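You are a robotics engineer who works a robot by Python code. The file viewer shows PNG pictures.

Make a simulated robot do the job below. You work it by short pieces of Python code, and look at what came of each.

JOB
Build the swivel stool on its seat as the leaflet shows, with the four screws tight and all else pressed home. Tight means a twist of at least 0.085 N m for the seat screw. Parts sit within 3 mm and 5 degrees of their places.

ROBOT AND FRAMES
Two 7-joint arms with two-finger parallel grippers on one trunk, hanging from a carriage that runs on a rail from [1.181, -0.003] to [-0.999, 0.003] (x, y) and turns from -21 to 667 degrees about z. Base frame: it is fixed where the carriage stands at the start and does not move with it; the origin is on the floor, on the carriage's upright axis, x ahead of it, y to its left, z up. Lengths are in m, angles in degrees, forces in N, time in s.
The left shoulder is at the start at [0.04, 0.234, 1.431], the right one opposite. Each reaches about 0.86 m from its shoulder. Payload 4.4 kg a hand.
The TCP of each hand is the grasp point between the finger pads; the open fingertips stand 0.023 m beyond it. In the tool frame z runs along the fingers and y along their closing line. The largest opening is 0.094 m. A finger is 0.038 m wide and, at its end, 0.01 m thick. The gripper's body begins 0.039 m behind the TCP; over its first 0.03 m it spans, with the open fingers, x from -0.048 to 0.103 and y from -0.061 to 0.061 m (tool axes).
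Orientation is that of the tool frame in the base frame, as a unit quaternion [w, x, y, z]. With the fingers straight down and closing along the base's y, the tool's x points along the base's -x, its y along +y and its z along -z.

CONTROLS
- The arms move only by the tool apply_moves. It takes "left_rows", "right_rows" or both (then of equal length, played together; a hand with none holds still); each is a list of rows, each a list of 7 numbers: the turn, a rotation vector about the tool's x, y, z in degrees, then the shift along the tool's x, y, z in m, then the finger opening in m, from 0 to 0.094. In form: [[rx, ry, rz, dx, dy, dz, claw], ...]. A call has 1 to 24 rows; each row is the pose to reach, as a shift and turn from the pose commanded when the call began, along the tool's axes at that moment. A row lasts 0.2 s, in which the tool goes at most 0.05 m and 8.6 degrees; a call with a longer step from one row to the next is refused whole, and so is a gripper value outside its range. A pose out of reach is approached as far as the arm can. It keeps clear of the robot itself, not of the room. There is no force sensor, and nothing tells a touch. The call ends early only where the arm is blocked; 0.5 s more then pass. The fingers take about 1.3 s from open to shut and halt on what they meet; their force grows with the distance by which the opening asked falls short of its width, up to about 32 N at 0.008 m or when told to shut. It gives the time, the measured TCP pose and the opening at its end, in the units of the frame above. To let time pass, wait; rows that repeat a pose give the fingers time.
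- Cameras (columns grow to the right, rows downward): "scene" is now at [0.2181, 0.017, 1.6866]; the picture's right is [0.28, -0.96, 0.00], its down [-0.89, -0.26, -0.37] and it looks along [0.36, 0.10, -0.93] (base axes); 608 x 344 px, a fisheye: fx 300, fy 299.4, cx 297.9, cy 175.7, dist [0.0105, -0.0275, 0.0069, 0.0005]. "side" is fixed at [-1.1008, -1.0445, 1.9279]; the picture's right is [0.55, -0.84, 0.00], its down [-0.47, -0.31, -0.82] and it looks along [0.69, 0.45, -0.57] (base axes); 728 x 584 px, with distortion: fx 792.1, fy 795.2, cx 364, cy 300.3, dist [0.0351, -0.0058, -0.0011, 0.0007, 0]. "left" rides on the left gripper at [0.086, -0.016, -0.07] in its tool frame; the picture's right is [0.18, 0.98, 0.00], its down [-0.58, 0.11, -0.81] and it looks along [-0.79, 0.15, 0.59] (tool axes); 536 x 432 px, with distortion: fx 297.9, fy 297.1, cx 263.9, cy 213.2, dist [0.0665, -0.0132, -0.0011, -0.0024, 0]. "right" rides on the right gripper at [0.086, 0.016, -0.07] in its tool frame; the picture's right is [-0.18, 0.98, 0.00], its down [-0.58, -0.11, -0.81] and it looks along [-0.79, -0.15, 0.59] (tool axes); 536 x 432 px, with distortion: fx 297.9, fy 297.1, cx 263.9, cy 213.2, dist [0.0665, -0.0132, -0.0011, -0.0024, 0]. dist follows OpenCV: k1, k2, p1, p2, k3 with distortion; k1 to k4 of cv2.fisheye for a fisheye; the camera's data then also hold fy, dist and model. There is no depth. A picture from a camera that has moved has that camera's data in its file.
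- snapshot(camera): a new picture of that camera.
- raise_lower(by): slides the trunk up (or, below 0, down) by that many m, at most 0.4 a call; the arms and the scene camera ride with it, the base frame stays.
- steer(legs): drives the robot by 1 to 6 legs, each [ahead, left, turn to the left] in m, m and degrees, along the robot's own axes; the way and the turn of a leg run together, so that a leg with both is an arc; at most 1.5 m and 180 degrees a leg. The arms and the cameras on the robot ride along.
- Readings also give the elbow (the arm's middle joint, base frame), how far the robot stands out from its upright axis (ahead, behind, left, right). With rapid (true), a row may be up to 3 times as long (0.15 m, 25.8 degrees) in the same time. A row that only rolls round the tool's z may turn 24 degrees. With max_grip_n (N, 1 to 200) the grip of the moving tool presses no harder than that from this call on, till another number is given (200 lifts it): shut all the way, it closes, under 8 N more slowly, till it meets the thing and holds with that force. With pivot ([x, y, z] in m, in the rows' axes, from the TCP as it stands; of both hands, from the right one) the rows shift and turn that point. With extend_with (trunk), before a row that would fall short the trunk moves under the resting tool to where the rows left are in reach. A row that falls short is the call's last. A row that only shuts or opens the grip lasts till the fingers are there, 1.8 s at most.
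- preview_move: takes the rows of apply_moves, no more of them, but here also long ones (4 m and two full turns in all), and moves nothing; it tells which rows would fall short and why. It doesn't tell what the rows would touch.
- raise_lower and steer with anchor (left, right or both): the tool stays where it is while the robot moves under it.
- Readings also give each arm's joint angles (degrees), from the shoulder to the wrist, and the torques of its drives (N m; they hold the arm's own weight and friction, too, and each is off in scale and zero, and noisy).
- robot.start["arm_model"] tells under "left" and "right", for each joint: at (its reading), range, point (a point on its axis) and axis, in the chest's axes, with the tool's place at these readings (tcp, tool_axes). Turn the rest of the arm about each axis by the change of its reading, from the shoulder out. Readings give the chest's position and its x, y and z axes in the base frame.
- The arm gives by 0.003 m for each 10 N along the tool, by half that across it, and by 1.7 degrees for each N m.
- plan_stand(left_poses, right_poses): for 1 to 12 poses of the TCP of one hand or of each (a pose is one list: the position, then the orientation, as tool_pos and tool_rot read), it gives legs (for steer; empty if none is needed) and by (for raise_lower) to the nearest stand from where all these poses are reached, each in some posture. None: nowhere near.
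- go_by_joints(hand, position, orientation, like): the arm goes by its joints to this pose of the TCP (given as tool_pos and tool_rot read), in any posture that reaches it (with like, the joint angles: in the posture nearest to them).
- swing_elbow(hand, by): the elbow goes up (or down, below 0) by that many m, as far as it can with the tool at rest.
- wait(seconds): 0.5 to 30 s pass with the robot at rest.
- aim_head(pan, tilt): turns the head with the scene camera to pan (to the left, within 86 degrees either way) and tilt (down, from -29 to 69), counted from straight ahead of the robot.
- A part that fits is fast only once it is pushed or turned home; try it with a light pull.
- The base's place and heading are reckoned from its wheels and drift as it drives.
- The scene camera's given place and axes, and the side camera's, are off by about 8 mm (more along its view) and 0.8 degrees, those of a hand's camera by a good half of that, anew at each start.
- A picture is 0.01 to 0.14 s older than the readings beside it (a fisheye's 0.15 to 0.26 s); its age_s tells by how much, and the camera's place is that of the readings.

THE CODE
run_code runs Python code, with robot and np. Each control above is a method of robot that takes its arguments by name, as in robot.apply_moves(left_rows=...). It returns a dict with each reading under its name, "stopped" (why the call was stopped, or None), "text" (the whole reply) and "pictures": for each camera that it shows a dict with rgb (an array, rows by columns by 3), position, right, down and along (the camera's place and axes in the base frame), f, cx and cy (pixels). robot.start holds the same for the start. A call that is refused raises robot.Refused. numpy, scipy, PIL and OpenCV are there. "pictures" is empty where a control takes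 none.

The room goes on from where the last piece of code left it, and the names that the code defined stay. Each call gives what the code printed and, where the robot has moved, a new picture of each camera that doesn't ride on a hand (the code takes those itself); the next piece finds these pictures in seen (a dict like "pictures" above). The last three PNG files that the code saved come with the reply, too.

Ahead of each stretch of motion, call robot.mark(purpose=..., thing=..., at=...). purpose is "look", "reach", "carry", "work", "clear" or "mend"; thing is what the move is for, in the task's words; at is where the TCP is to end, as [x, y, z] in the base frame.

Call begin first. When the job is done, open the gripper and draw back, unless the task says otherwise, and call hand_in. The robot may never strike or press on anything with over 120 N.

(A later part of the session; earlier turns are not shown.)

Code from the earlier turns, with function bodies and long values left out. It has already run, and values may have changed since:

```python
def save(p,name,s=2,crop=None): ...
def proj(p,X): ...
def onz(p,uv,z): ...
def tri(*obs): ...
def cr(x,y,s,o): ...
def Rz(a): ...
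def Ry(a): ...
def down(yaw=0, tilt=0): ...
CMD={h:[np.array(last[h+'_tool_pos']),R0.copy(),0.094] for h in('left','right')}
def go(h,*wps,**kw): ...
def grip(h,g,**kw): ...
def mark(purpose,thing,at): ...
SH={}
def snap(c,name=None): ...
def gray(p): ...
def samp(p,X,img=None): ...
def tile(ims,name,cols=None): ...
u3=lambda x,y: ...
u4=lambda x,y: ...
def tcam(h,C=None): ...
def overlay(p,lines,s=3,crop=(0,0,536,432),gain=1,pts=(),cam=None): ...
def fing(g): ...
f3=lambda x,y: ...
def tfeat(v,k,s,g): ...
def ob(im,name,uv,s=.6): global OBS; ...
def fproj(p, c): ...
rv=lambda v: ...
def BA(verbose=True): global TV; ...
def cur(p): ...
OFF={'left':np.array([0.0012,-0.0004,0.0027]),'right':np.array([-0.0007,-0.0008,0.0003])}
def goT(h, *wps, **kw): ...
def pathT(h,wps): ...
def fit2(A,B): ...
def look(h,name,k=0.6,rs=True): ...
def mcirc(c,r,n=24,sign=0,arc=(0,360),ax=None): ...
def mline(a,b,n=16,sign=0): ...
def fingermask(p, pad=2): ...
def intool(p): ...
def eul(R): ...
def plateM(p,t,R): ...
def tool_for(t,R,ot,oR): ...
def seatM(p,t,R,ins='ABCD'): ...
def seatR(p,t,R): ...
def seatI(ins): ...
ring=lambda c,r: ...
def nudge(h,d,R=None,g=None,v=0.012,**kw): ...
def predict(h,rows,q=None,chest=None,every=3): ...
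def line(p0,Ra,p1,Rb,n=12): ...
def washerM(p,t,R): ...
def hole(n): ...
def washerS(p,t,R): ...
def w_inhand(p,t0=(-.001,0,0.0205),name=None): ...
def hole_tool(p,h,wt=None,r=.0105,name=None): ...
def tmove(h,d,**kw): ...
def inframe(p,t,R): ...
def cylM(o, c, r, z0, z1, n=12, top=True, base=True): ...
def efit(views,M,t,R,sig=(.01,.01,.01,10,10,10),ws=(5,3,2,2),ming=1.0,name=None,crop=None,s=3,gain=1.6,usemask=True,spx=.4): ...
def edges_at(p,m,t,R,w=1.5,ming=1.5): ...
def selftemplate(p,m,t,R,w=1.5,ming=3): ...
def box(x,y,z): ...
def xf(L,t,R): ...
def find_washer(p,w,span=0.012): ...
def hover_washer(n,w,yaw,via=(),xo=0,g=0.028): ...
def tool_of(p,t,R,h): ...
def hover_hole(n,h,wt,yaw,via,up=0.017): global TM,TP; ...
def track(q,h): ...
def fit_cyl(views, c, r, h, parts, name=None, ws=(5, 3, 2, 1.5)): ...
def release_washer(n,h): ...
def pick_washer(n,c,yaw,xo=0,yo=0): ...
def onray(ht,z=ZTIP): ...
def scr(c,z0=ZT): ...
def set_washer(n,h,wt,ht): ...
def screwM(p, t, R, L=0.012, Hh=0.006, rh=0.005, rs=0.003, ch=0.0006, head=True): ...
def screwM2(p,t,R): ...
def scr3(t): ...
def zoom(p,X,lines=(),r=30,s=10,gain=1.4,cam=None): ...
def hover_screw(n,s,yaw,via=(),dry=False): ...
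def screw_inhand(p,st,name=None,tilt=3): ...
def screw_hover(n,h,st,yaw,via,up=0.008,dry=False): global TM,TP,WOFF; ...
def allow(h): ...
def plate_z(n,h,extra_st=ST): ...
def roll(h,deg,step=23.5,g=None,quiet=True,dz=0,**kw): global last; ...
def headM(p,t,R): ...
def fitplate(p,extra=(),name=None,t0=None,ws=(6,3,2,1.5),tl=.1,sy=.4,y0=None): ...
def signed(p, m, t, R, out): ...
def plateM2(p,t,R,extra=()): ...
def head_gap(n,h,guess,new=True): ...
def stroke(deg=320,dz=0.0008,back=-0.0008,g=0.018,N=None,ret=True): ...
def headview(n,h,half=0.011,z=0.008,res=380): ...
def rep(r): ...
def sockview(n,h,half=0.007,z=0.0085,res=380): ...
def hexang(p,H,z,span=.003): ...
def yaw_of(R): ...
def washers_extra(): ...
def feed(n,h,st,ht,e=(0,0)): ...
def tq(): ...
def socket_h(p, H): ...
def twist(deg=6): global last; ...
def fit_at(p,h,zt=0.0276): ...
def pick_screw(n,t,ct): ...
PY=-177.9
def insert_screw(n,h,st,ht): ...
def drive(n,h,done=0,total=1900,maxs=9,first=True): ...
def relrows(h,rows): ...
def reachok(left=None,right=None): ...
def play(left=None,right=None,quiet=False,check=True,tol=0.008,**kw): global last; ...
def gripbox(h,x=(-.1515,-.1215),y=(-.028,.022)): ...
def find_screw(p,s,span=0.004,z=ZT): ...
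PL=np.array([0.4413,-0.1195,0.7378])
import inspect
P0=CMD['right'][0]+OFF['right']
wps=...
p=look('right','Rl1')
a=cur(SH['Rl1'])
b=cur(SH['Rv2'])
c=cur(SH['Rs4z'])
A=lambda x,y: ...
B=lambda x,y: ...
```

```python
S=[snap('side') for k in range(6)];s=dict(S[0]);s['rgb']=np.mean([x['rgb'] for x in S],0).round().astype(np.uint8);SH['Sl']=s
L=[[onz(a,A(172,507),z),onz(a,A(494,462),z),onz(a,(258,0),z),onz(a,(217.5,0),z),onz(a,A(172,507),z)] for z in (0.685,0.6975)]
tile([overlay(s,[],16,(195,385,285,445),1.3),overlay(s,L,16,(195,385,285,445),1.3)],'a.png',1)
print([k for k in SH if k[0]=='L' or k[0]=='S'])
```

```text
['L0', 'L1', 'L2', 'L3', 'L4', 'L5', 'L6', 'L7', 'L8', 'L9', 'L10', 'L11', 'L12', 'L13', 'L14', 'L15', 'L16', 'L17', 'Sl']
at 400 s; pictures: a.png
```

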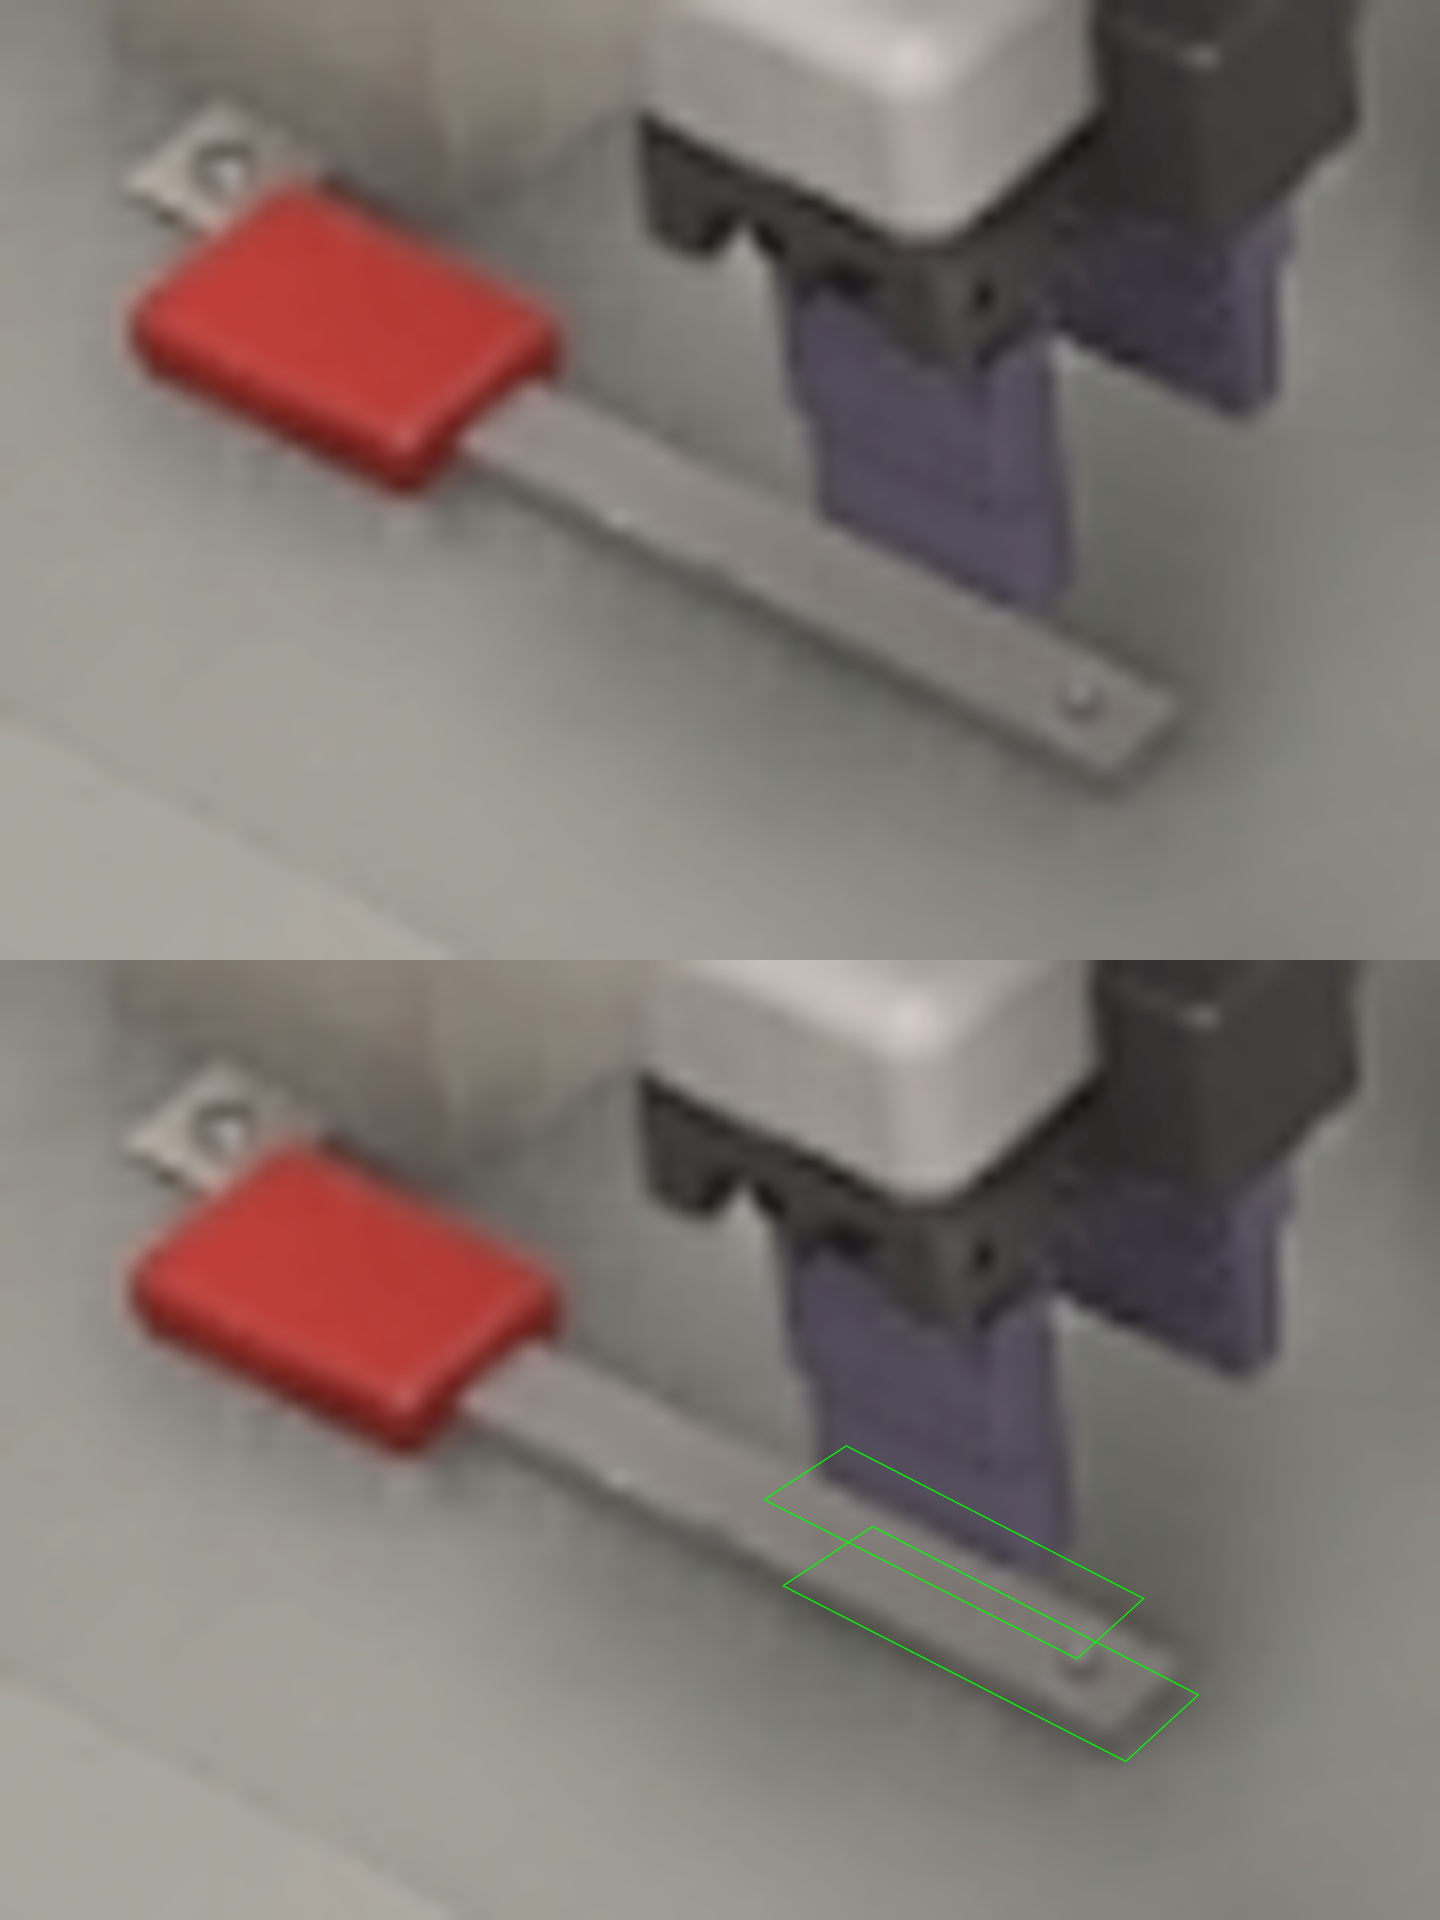

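```python
goT('right',((-0.1351,-0.1448,0.735),down(270),None,0.015),((-0.1351,-0.1448,0.722),None,None,0.012))
p=look('right','Rl2');b=cur(p);tile([zoom(p,[-0.1351,-0.135,.687],[],50,10,1.2)],'a.png');print(proj(b,[-0.1351,-0.135,.687]))
```

```text
right pos [-0.1364 -0.1429  0.7205] err [-2.   4.8  1.6] rot [0. 0. 0.] grip 0.0354 q [-53.1, 31.3, -52.8, 113.7, -30.4, -62.2, 160.0] elb [-0.2153, -0.4101, 1.057] tq [-11.42, 1.82, -3.37, 5.2, -0.13, 0.07, -0.08]
t 401.8 chest [0.0015, 0.0012, 1.2737] stopped None
Rl2 tcp [-0.1363 -0.1435  0.721 ] off [-1.9  4.1  2.1] cam-meas [ 0.3 -1.2  0.9] rot [ 0.06 -0.02  0.03]
[259.5414 132.6441]
at 402 s; pictures: scene, side, a.png
```

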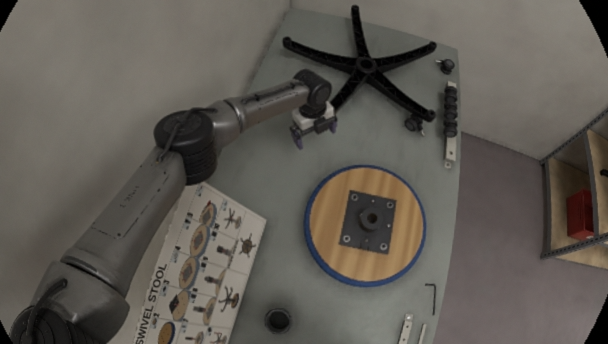

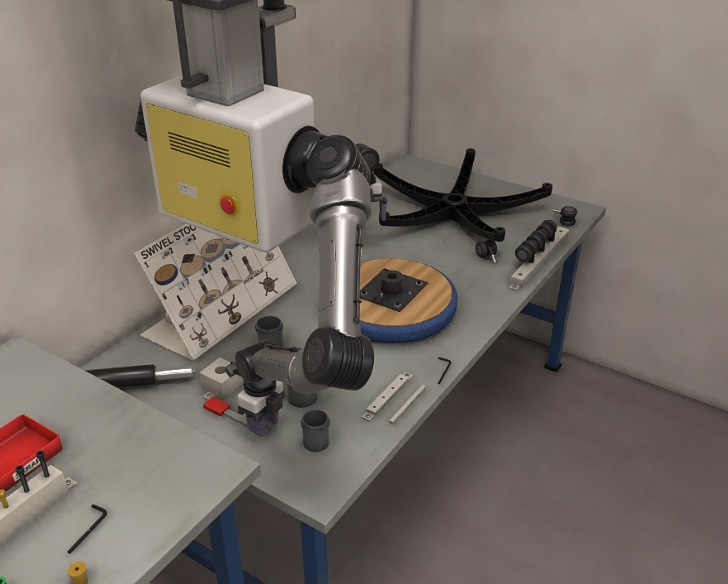

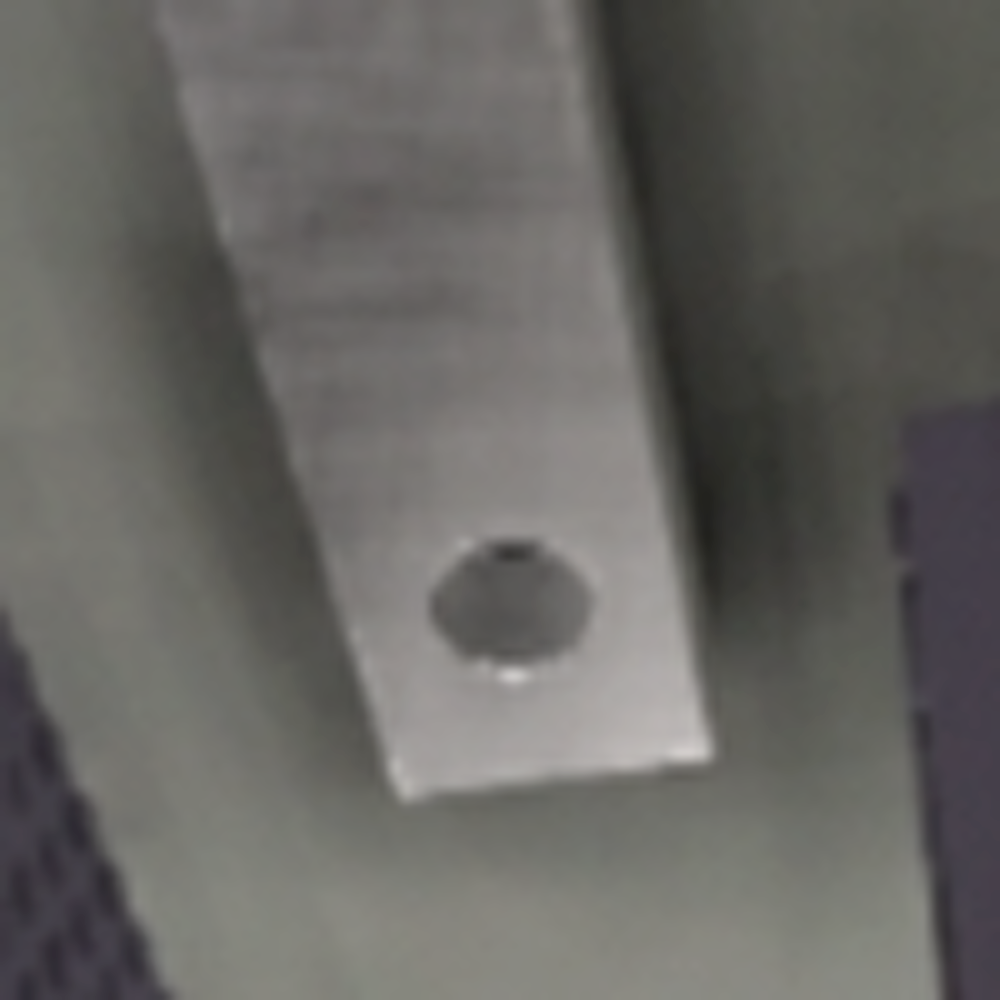

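```python
Bq=lambda x,y:cr(x,y,10,(209,82))
print(tri((a,A(172,507)),(b,Bq(400,803))),tri((a,A(494,462)),(b,Bq(715,758))),tri((a,A(291,277)),(b,Bq(512,600))))
LV=dict(W=.0152,E=.011,r=.0036)
def levM(p,t,R,LV=LV):   # origin: hole centre on the top face, x toward the red grip
    w=LV['W']/2;e=LV['E']
    return np.concatenate([mcirc((0,0,0),LV['r'],24),mline((-e,w,0),(.06,w,0),40),mline((-e,-w,0),(.06,-w,0),40),mline((-e,-w,0),(-e,w,0),12)])
for nm,v in (('both',[a,b]),('Rl2',[b]),('Rl1',[a])):
    t,R,i=efit(v,levM,[-0.1351,-0.1401,.688],Rz(90),sig=(.003,.003,.002 if nm=='both' else .0001,.5,2,3),ws=(3,2,1.5),name='a.png' if nm=='both' else None,s=5)
    print(nm,t,eul(R),i,'in tool',SH['Rl2']['Rt'].T@(t-SH['Rl2']['tcp']))
```

```text
(array([-0.1439, -0.1537,  0.6847]), array([0.0005, 0.0005])) (array([-0.1282, -0.1559,  0.682 ]), array([0.0004, 0.0004])) (array([-0.1361, -0.1431,  0.6833]), array([0.0005, 0.0005]))
both [-0.1345 -0.1371  0.6924] [90.06 -1.29  0.34] {'n': 145, 'med': 0.31, 'sd': array([0.06, 0.28, 0.36, 0.33, 0.97, 0.08])} in tool [0.0064 0.0017 0.0285]
Rl2 [-0.136  -0.1393  0.688 ] [89.94 -0.33 -0.1 ] {'n': 109, 'med': 0.19, 'sd': array([0.03, 0.1 , 0.1 , 0.32, 0.69, 0.08])} in tool [0.0042 0.0003 0.033 ]
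Rl1 [-0.135  -0.1402  0.688 ] [89.89 -0.28  0.98] {'n': 103, 'med': 0.11, 'sd': array([0.04, 0.09, 0.1 , 0.37, 0.94, 0.09])} in tool [0.0033 0.0013 0.0329]
at 402 s; pictures: a.png
```

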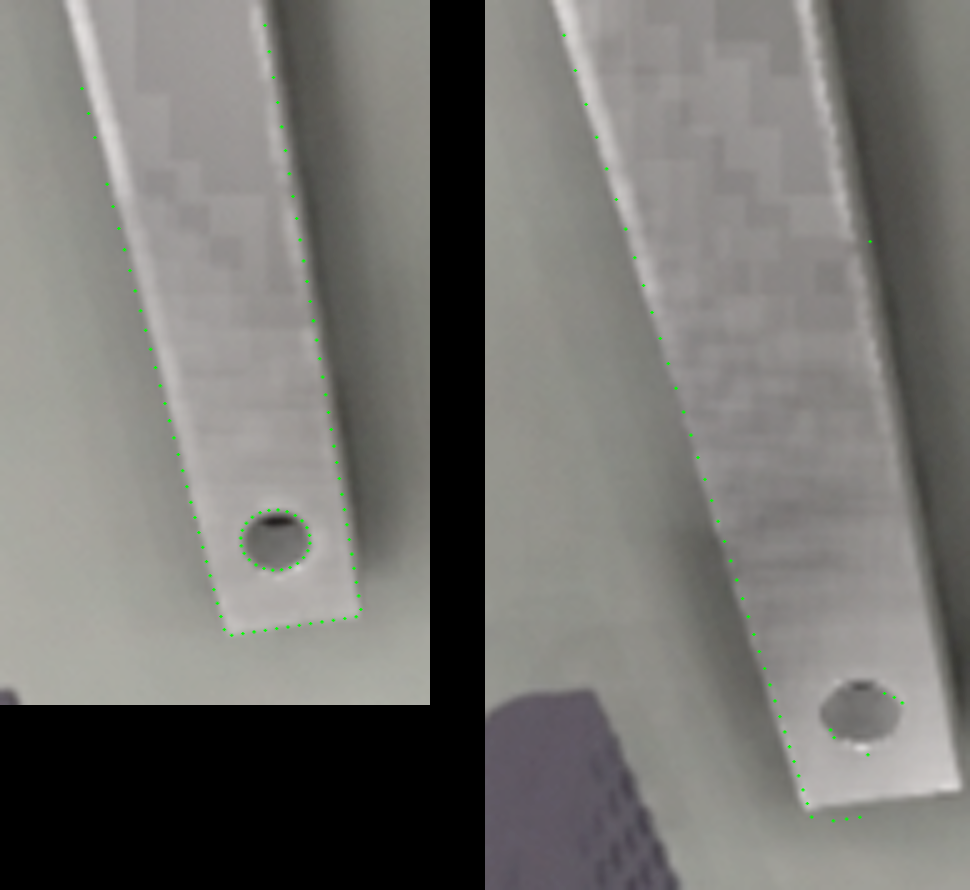

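```python
pt=SH['Rl2']['tcp']
goT('right',((pt[0]+0.0003,pt[1]-0.0015,0.7052),down(270,-1.2),0.028,0.008))
p=look('right','Rl3');b3=cur(p)
t,R,i=efit([b3],levM,[-0.1355,-0.1398,.688],Rz(90)@Ry(-1.2),sig=(.003,.003,.0001,.5,2,3),ws=(5,3,2,1.5),name='a.png',s=4);print(t,eul(R),i,'in tool',p['Rt'].T@(t-p['tcp']))
save(p,'b.png',2)
```

```text
right pos [-0.1355 -0.1447  0.704 ] err [-0.9  3.9  1.3] rot [ 0.3  0.4 -0.2] grip 0.0277 q [-51.7, 31.2, -52.4, 110.9, -28.5, -59.0, 159.9] elb [-0.2102, -0.4069, 1.051] tq [-11.64, 2.54, -3.12, 5.04, -0.13, 0.1, -0.05]
t 403.2 chest [0.0016, 0.0011, 1.2737] stopped None
Rl3 tcp [-0.1351 -0.1449  0.7047] off [-0.5  3.8  2. ] cam-meas [ 0.8 -0.4  1.4] rot [ 0.21  0.39 -0.01]
[-0.1354 -0.1397  0.688 ] [89.7  -0.99  0.12] {'n': 114, 'med': 0.11, 'sd': array([0.03, 0.11, 0.1 , 0.27, 0.58, 0.08])} in tool [ 0.0047 -0.0002  0.0169]
at 403 s; pictures: scene, side, a.png, b.png
```

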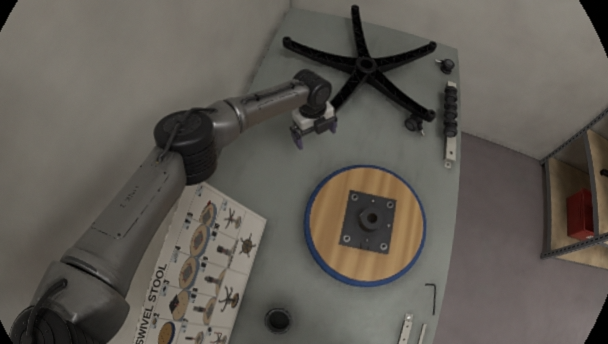

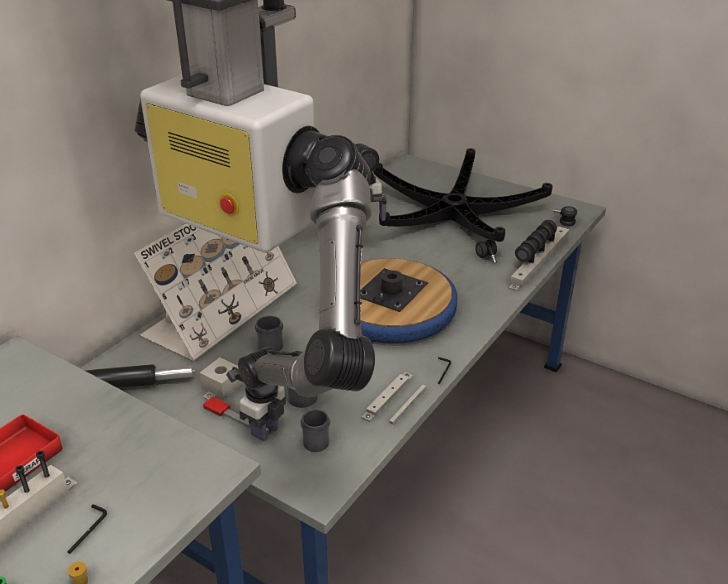

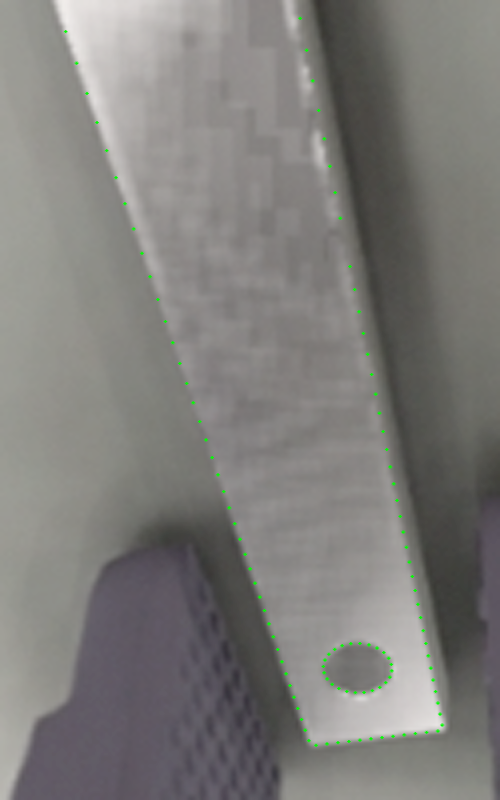

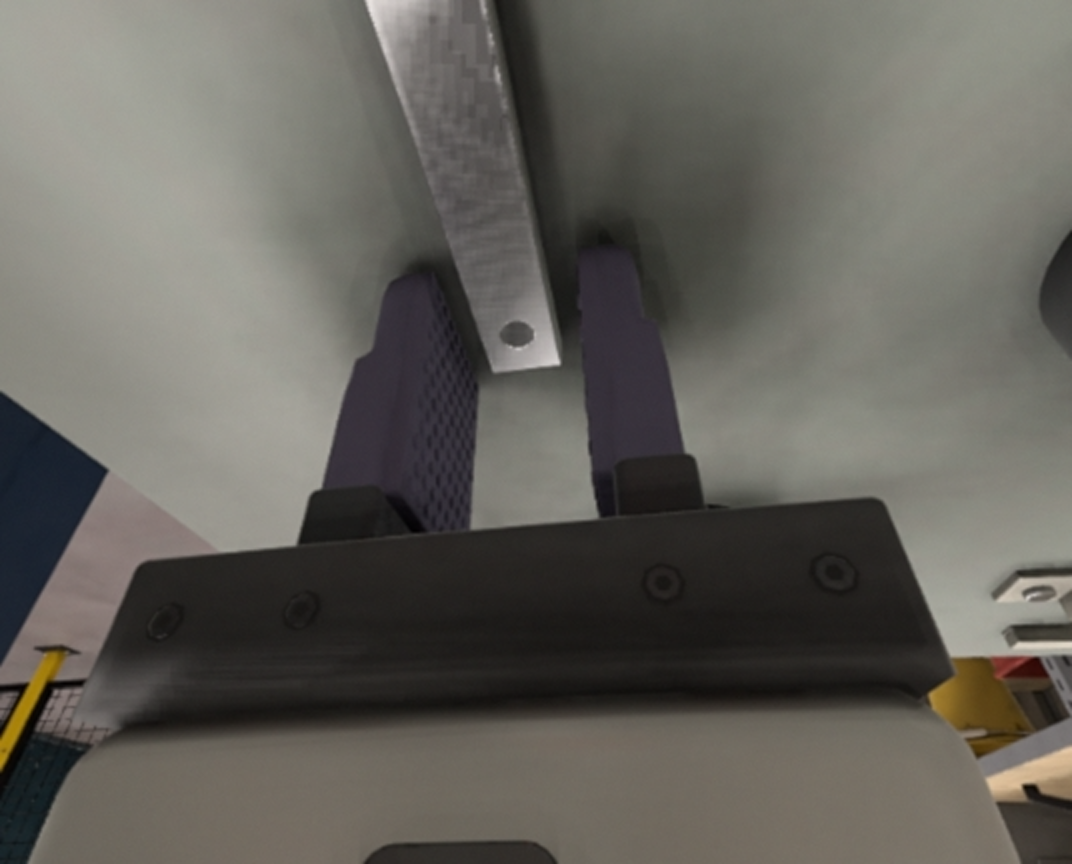

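```python
grip('right',0.0)
p=snap('right','Rl4');q=intool(p)
RL=np.diag([1.,-1,-1])
t4,R4,i=efit([q],levM,[.0047,0,.0169],RL,sig=(.003,.001,.0001,.5,2,2),ws=(3,2,1.5),name='a.png',s=4);print(t4,eul(R4@RL),i)
mark('carry','lever',(0.39,-0.1215,0.765))
nudge('right',(0,0,0.05),v=0.025)
p=look('right','Rl5',0.3);q=intool(p)
t5,R5,i=efit([q],levM,t4,R4,sig=(.003,.001,.001,.5,3,2),ws=(5,3,2,1.5),name='b.png',s=4);print(t5,eul(R5@RL),i)
```

```text
right pos [-0.1355 -0.1447  0.704 ] err [-0.9  3.9  1.3] rot [ 0.1 -0.1  0. ] grip 0.0157 q [-51.7, 31.2, -52.4, 110.9, -28.5, -59.0, 159.9] elb [-0.2102, -0.4069, 1.051] tq [-11.07, 2.53, -3.27, 4.82, -0.1, 0.18, -0.03]
t 403.8 chest [0.0016, 0.0011, 1.2737] stopped None
[ 0.0047 -0.0001  0.0169] [ 0.08 -1.01 -0.12] {'n': 74, 'med': 0.21, 'sd': array([0.12, 0.05, 0.1 , 0.45, 0.35, 0.1 ])}
right pos [-0.1368 -0.1443  0.7568] err [-2.2  4.3  4.1] rot [-0.   0.  -0.1] grip 0.0157 q [-56.4, 33.8, -52.7, 120.4, -30.7, -64.5, 159.0] elb [-0.2203, -0.4232, 1.0775] tq [-11.46, 1.7, -3.58, 4.92, -0.15, 0.17, -0.05]
t 404.8 chest [0.0015, 0.0012, 1.2733] stopped None
Rl5 tcp [-0.1362 -0.1454  0.7569] off [-1.7  3.2  4.2] cam-meas [ 1.2 -2.2  0.1] rot [-0.14  0.04  0.01]
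[ 0.0036 -0.0003  0.018 ] [ 0.07 -0.83  0.01] {'n': 73, 'med': 0.28, 'sd': array([0.38, 0.09, 0.37, 0.48, 0.41, 0.11])}
at 405 s; pictures: scene, side, a.png, b.png
```

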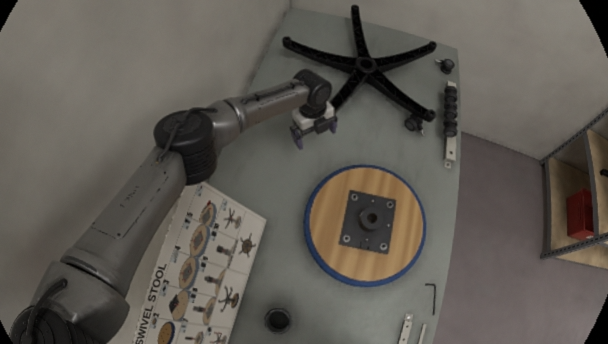

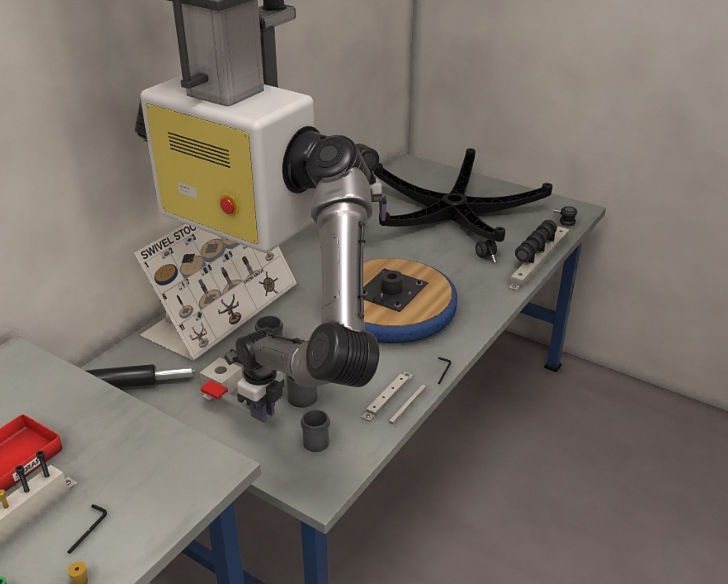

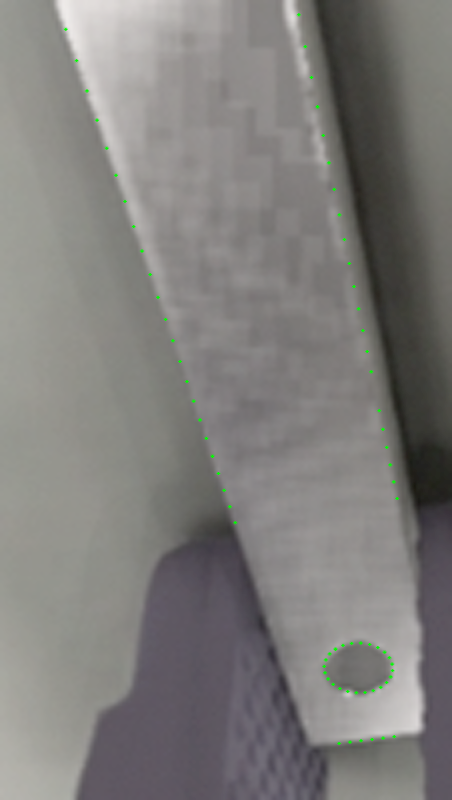

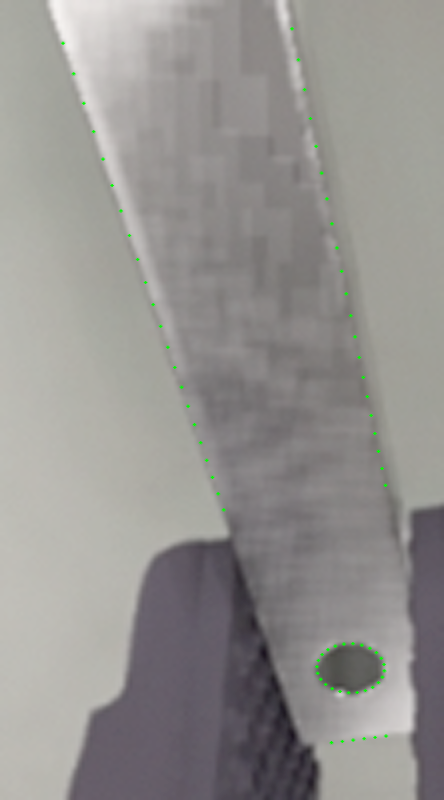

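```python
LH=np.array([0.0048,0,0.0168]);Rg=down(PY+180)
pin=PL+Rz(PY)@[.055,0,0]
tp=pin-Rg@(LH*[1,1,0]);tp[2]=0.808
rows=pathT('right',[((-0.125,-0.142,0.815),None,None),((0.1,-0.135,0.84),down(320),None),(tp+[-0.02,0,0.025],Rg,None),(tp,None,None,0.02)])
play(None,rows)
p=look('right','Rl6');save(p,'a.png',2)
```

```text
right pos [ 0.391  -0.1212  0.8105] err [-1.3  3.7  5.3] rot [ 0.1 -0.5 -0.3] grip 0.0157 q [20.4, 25.3, -51.0, 105.6, 31.7, -97.6, 51.3] elb [0.1798, -0.3755, 0.952] tq [12.22, 1.42, 5.06, 6.58, -0.1, 0.13, 0.0]
t 408.7 chest [0.0017, 0.0011, 1.2739] stopped None
Rl6 tcp [ 0.3908 -0.1219  0.811 ] off [-1.4  3.   5.8] cam-meas [-0.4 -1.5  1. ] rot [ 0.17 -0.48 -0.36]
at 409 s; pictures: scene, side, a.png
```

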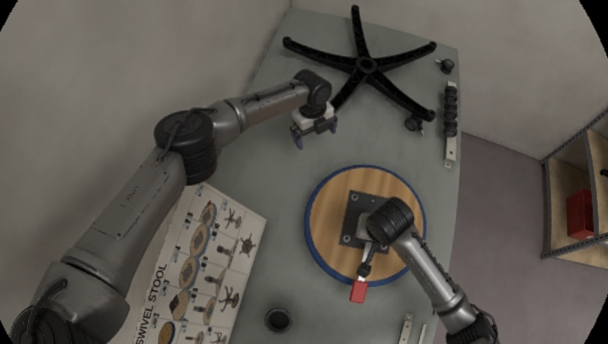

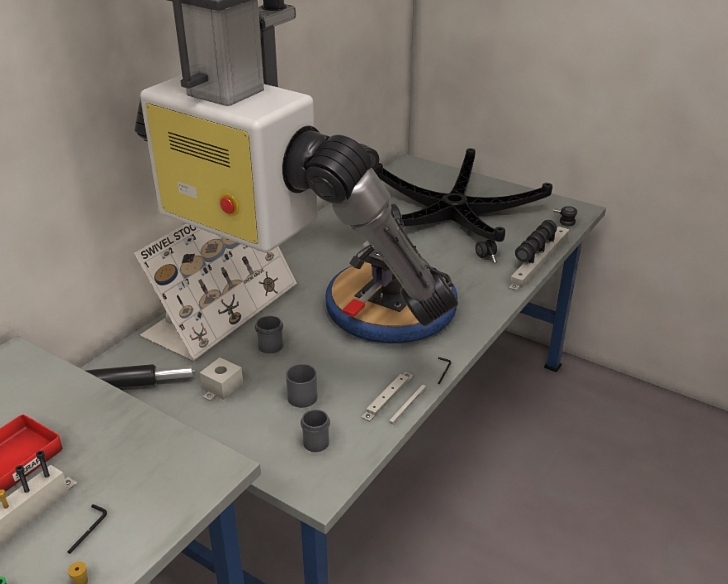

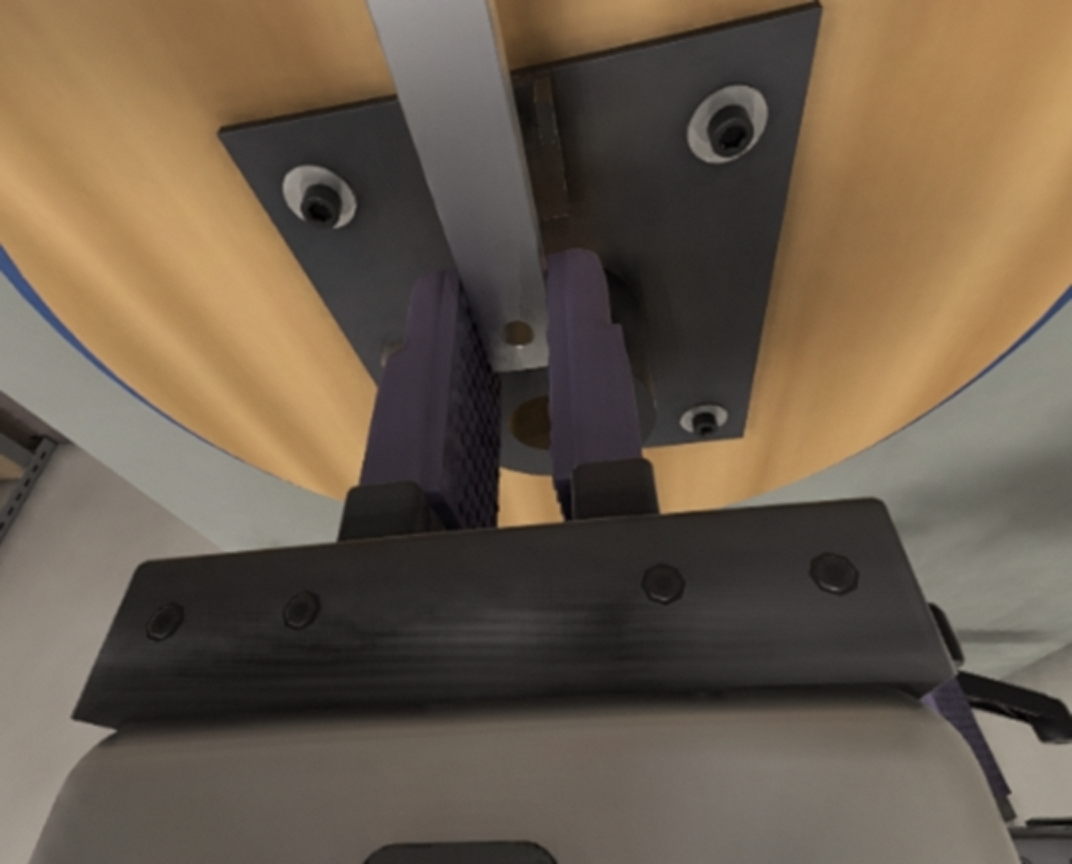

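```python
def lev_extra(p): return washers_extra()+[(p['tcp']+p['Rt']@[x,0,.02],.012) for x in np.arange(-.01,.12,.006)]
def pin_in_tool(p,name=None):
    t,R,i=fitplate(p,lev_extra(p),name,tl=.3);v=p['Rt'].T@(t+R@[.055,0,.003]-p['tcp']);print('plate',t,eul(R),i['n'],i['med'],i['sd'],'pin foot in tool',np.round(v*1e3,2),'rel rot',eul(p['Rt'].T@R@RL));return v,t,R
v,t,R=pin_in_tool(SH['Rl6'],'a.png')
ims=[]
for n,h in (('Rs4chk','hB'),('Rs4k4','hB'),('Rs2e','hA')):
    pp=cur(SH[n]);tt,RR,i=fitplate(pp,washers_extra())
    L=[[tt+RR@x for x in ring(np.array([.055,0,z]),.003)] for z in (.003,.014)]
    try: ims.append(zoom(pp,tt+RR@[.055,0,.01],L,25,10,1.8))
    except Exception as e: print(e)
tile(ims,'b.png')
q=intool(SH['Rl6']);t6,R6,i=efit([q],levM,LH,RL,sig=(.003,.001,.0001,.5,3,2),ws=(3,2,1.5));print(t6,eul(R6@RL),i)
```

```text
plate [ 0.4414 -0.1201  0.7379] [-177.74    0.11   -0.29] 125 0.11 [0.06 0.04 0.07 0.08 0.08 0.04] pin foot in tool [ 4.99 -0.35 70.17] rel rot [-0.51  0.38 -0.14]
[ 0.0049 -0.      0.0168] [ 0.15 -0.25  0.17] {'n': 73, 'med': 0.29, 'sd': array([0.12, 0.06, 0.1 , 0.45, 0.34, 0.11])}
at 409 s; pictures: a.png, b.png
```

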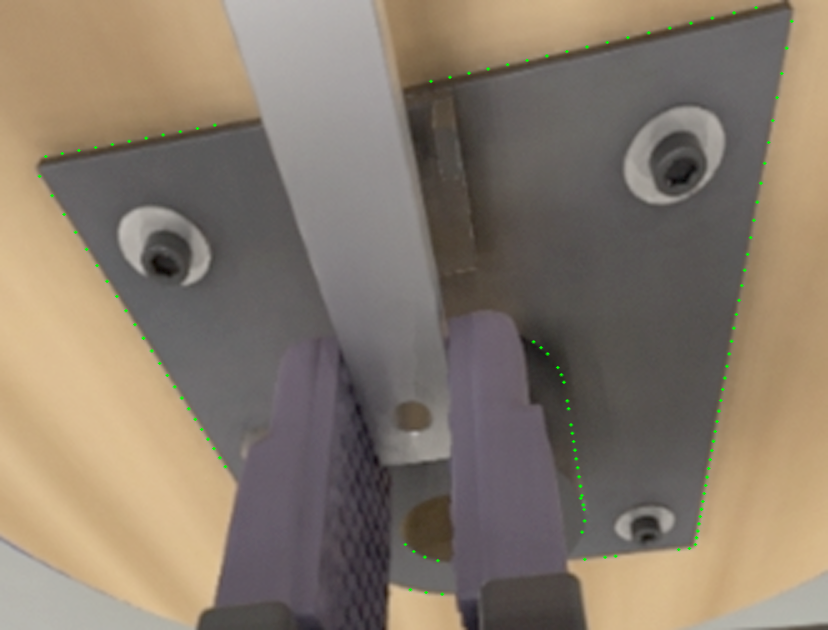

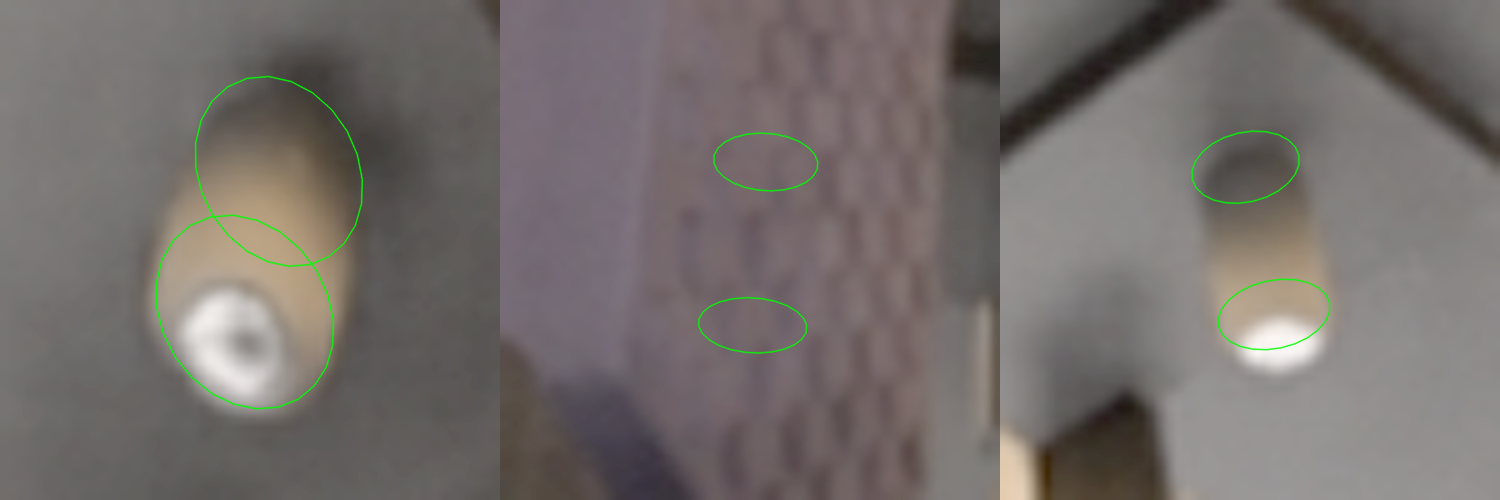

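```python
LH=np.array([0.0049,0,0.0168]);p=SH['Rl6'];Rg=down(eul(R)[0]+180)
pinw=t+R@[.055,0,.003];tg=pinw+[0,0,.0135+.003]-Rg@(LH+[0,0,.008])
d=tg-p['tcp'];print(d)
go('right',(CMD['right'][0]+d*[1,1,.4],Rg,None,0.012),(CMD['right'][0]+d,Rg,None,0.008))
p=look('right','Rl7',0.3,False);v,t,R=pin_in_tool(p,'a.png')
```

```text
[ 0.0005 -0.0001 -0.0289]
right pos [ 0.3919 -0.1218  0.7793] err [-0.9  3.2  3. ] rot [-0.1  0.1 -0.1] grip 0.0157 q [20.4, 25.0, -52.8, 101.0, 31.3, -93.6, 50.0] elb [0.1801, -0.3699, 0.9501] tq [11.9, 2.0, 4.87, 6.3, -0.09, 0.08, -0.05]
t 410.0 chest [-0.0009, 0.0002, 1.2716] stopped None
Rl7 tcp [ 0.3927 -0.1225  0.7804] off [-0.1  2.5  4.1] cam-meas [ 1.5 -1.3  2.2] rot [-0.2   0.13  0.01]
plate [ 0.4419 -0.1197  0.7367] [-177.79    0.15    0.12] 118 0.09 [0.05 0.04 0.06 0.08 0.08 0.04] pin foot in tool [ 5.57  1.   40.91] rel rot [ 0.06 -0.29 -0.08]
at 410 s; pictures: scene, side, a.png
```

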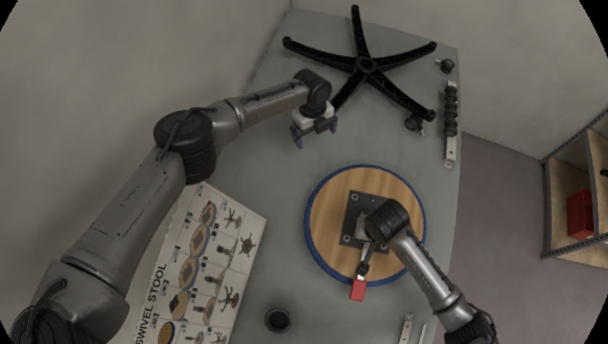

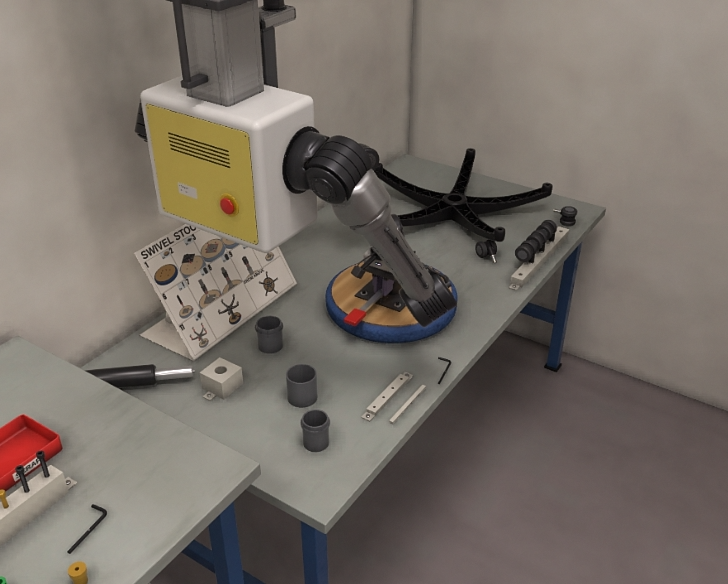

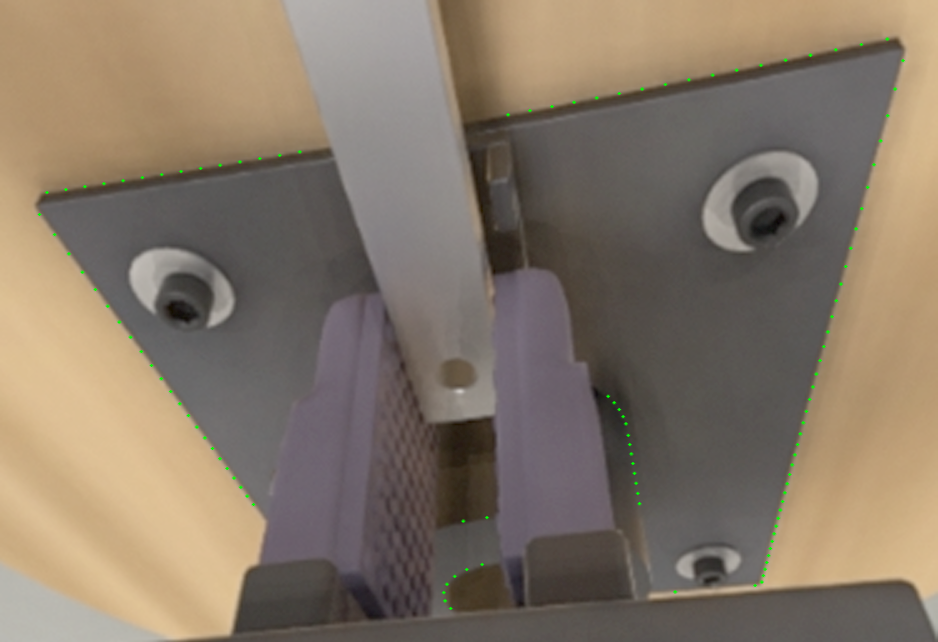

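```python
tmove('right',(0.0005,0.0009,0.001),v=0.002,quiet=True)
p=look('right','Rl8',0,False);v,t,R=pin_in_tool(p)
e=(v-LH)[:2]
if np.linalg.norm(e)<0.0009:
    tmove('right',(.4*e[0],.4*e[1],0.007),v=0.003)
    p=look('right','Rl9',0,False);v,t,R=pin_in_tool(p,'a.png')
```

```text
Rl8 tcp [ 0.3908 -0.1224  0.7802] off [-1.4  1.7  4.9] cam-meas [-0.  -0.3  0.7] rot [-0.13  0.15  0.06]
plate [ 0.4414 -0.1199  0.7367] [-177.69    0.05   -0.  ] 117 0.1 [0.06 0.05 0.07 0.08 0.09 0.04] pin foot in tool [ 4.24  0.57 40.57] rel rot [ 0.01 -0.21 -0.13]
right pos [ 0.3912 -0.1215  0.7726] err [-1.3  2.4  4.3] rot [-0.1  0.2 -0.1] grip 0.0157 q [20.2, 24.6, -53.0, 99.6, 30.9, -92.6, 49.7] elb [0.1782, -0.3684, 0.9489] tq [13.2, 1.49, 5.56, 6.32, -0.3, 0.3, -0.04]
t 411.7 chest [-0.0013, 0.0002, 1.2716] stopped None
Rl9 tcp [ 0.391  -0.1216  0.7727] off [-1.5  2.3  4.3] cam-meas [-0.5 -0.2  0.1] rot [-0.05  0.27 -0.05]
plate [ 0.4411 -0.1201  0.7371] [-177.82    0.14   -0.14] 104 0.09 [0.06 0.05 0.07 0.09 0.1  0.05] pin foot in tool [ 4.69 -0.4  32.68] rel rot [ 0.03 -0.41 -0.17]
at 412 s; pictures: scene, side, a.png
```

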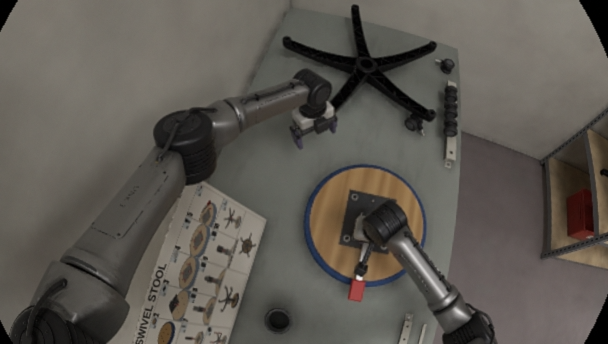

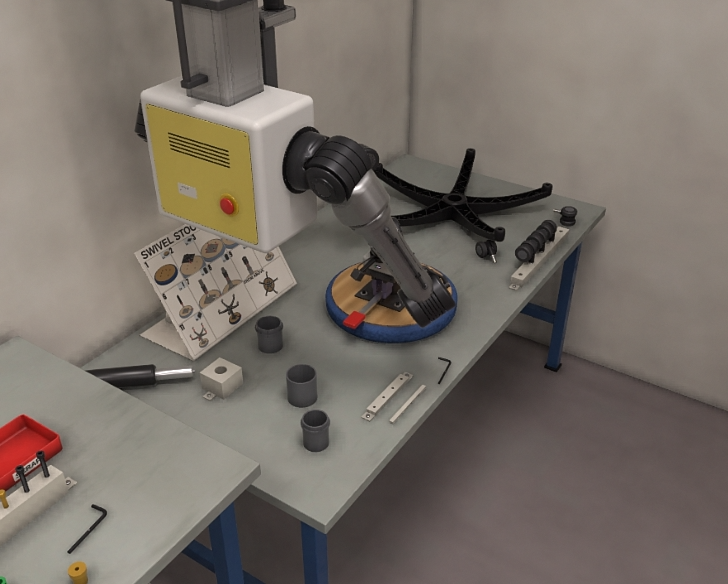

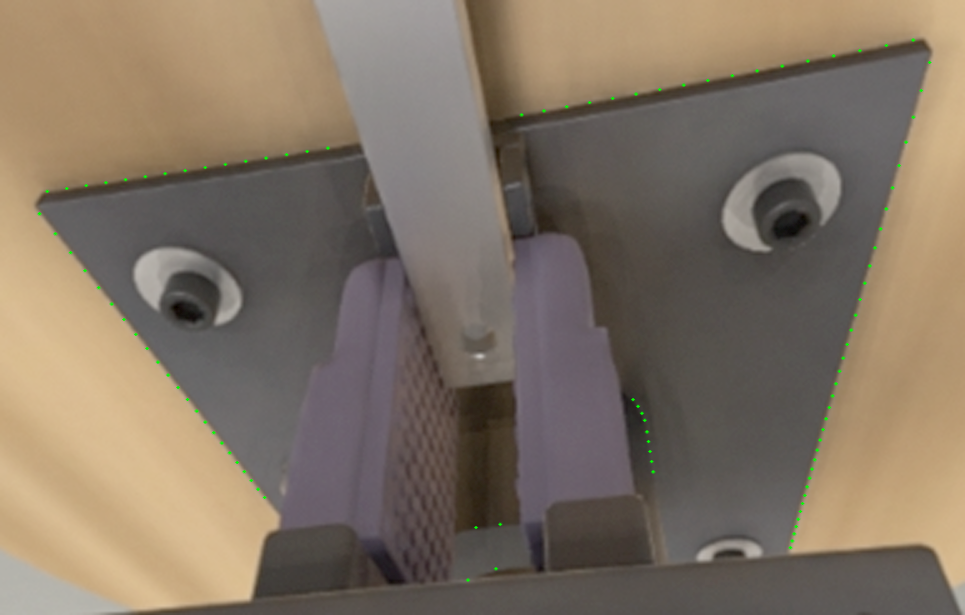

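```python
mark('work','lever',CMD['right'][0]+OFF['right']-[0,0,.008])
tmove('right',(0,0,0.0079+0.0065),v=0.003)
p=look('right','Rl10',0,False);v,t,R=pin_in_tool(p,'a.png')
q=intool(p);t6,R6,i=efit([q],levM,LH,RL,sig=(.003,.001,.002,.5,3,2),ws=(3,2,1.5));print(t6,eul(R6@RL),i)
tile([zoom(SH['Rl7'],LH,[],40,8,1.5,intool(SH['Rl7'])),zoom(p,LH,[],40,8,1.5,q)],'b.png')
```

```text
right pos [ 0.3903 -0.1208  0.7666] err [-2.2  3.1 12.7] rot [-0.1  0.9  0. ] grip 0.0157 q [20.0, 24.2, -53.1, 98.4, 31.0, -91.9, 49.2] elb [0.1801, -0.3631, 0.946] tq [7.6, 3.16, 2.92, 0.58, -1.02, 1.29, 0.02]
t 413.2 chest [-0.0001, -0.0008, 1.272] stopped None
Traceback (most recent call last):
  File "code41", line 11, in tmove
    def tmove(h,d,**kw): return nudge(h,CMD[h][1]@np.array(d),**kw)
                                ~~~~~^^^^^^^^^^^^^^^^^^^^^^^^^^^^^^
  File "code31", line 2, in nudge
    def nudge(h,d,R=None,g=None,v=0.012,**kw): return go(h,(CMD[h][0]+np.array(d),R,g,v),**kw)
                                                      ~~^^^^^^^^^^^^^^^^^^^^^^^^^^^^^^^^^^^^^^
  File "code8", line 53, in go
    def go(h,*wps,**kw): return play(**{h:path(h,wps)},**kw)
                                ~~~~^^^^^^^^^^^^^^^^^^^^^^^^
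  File "code99", line 42, in play
    show(r,tuple(tr)); raise RuntimeError('off pose '+h)
                       ^^^^^^^^^^^^^^^^^^^^^^^^^^^^^^^^^
RuntimeError: off pose right
at 413 s; pictures: scene, side
```

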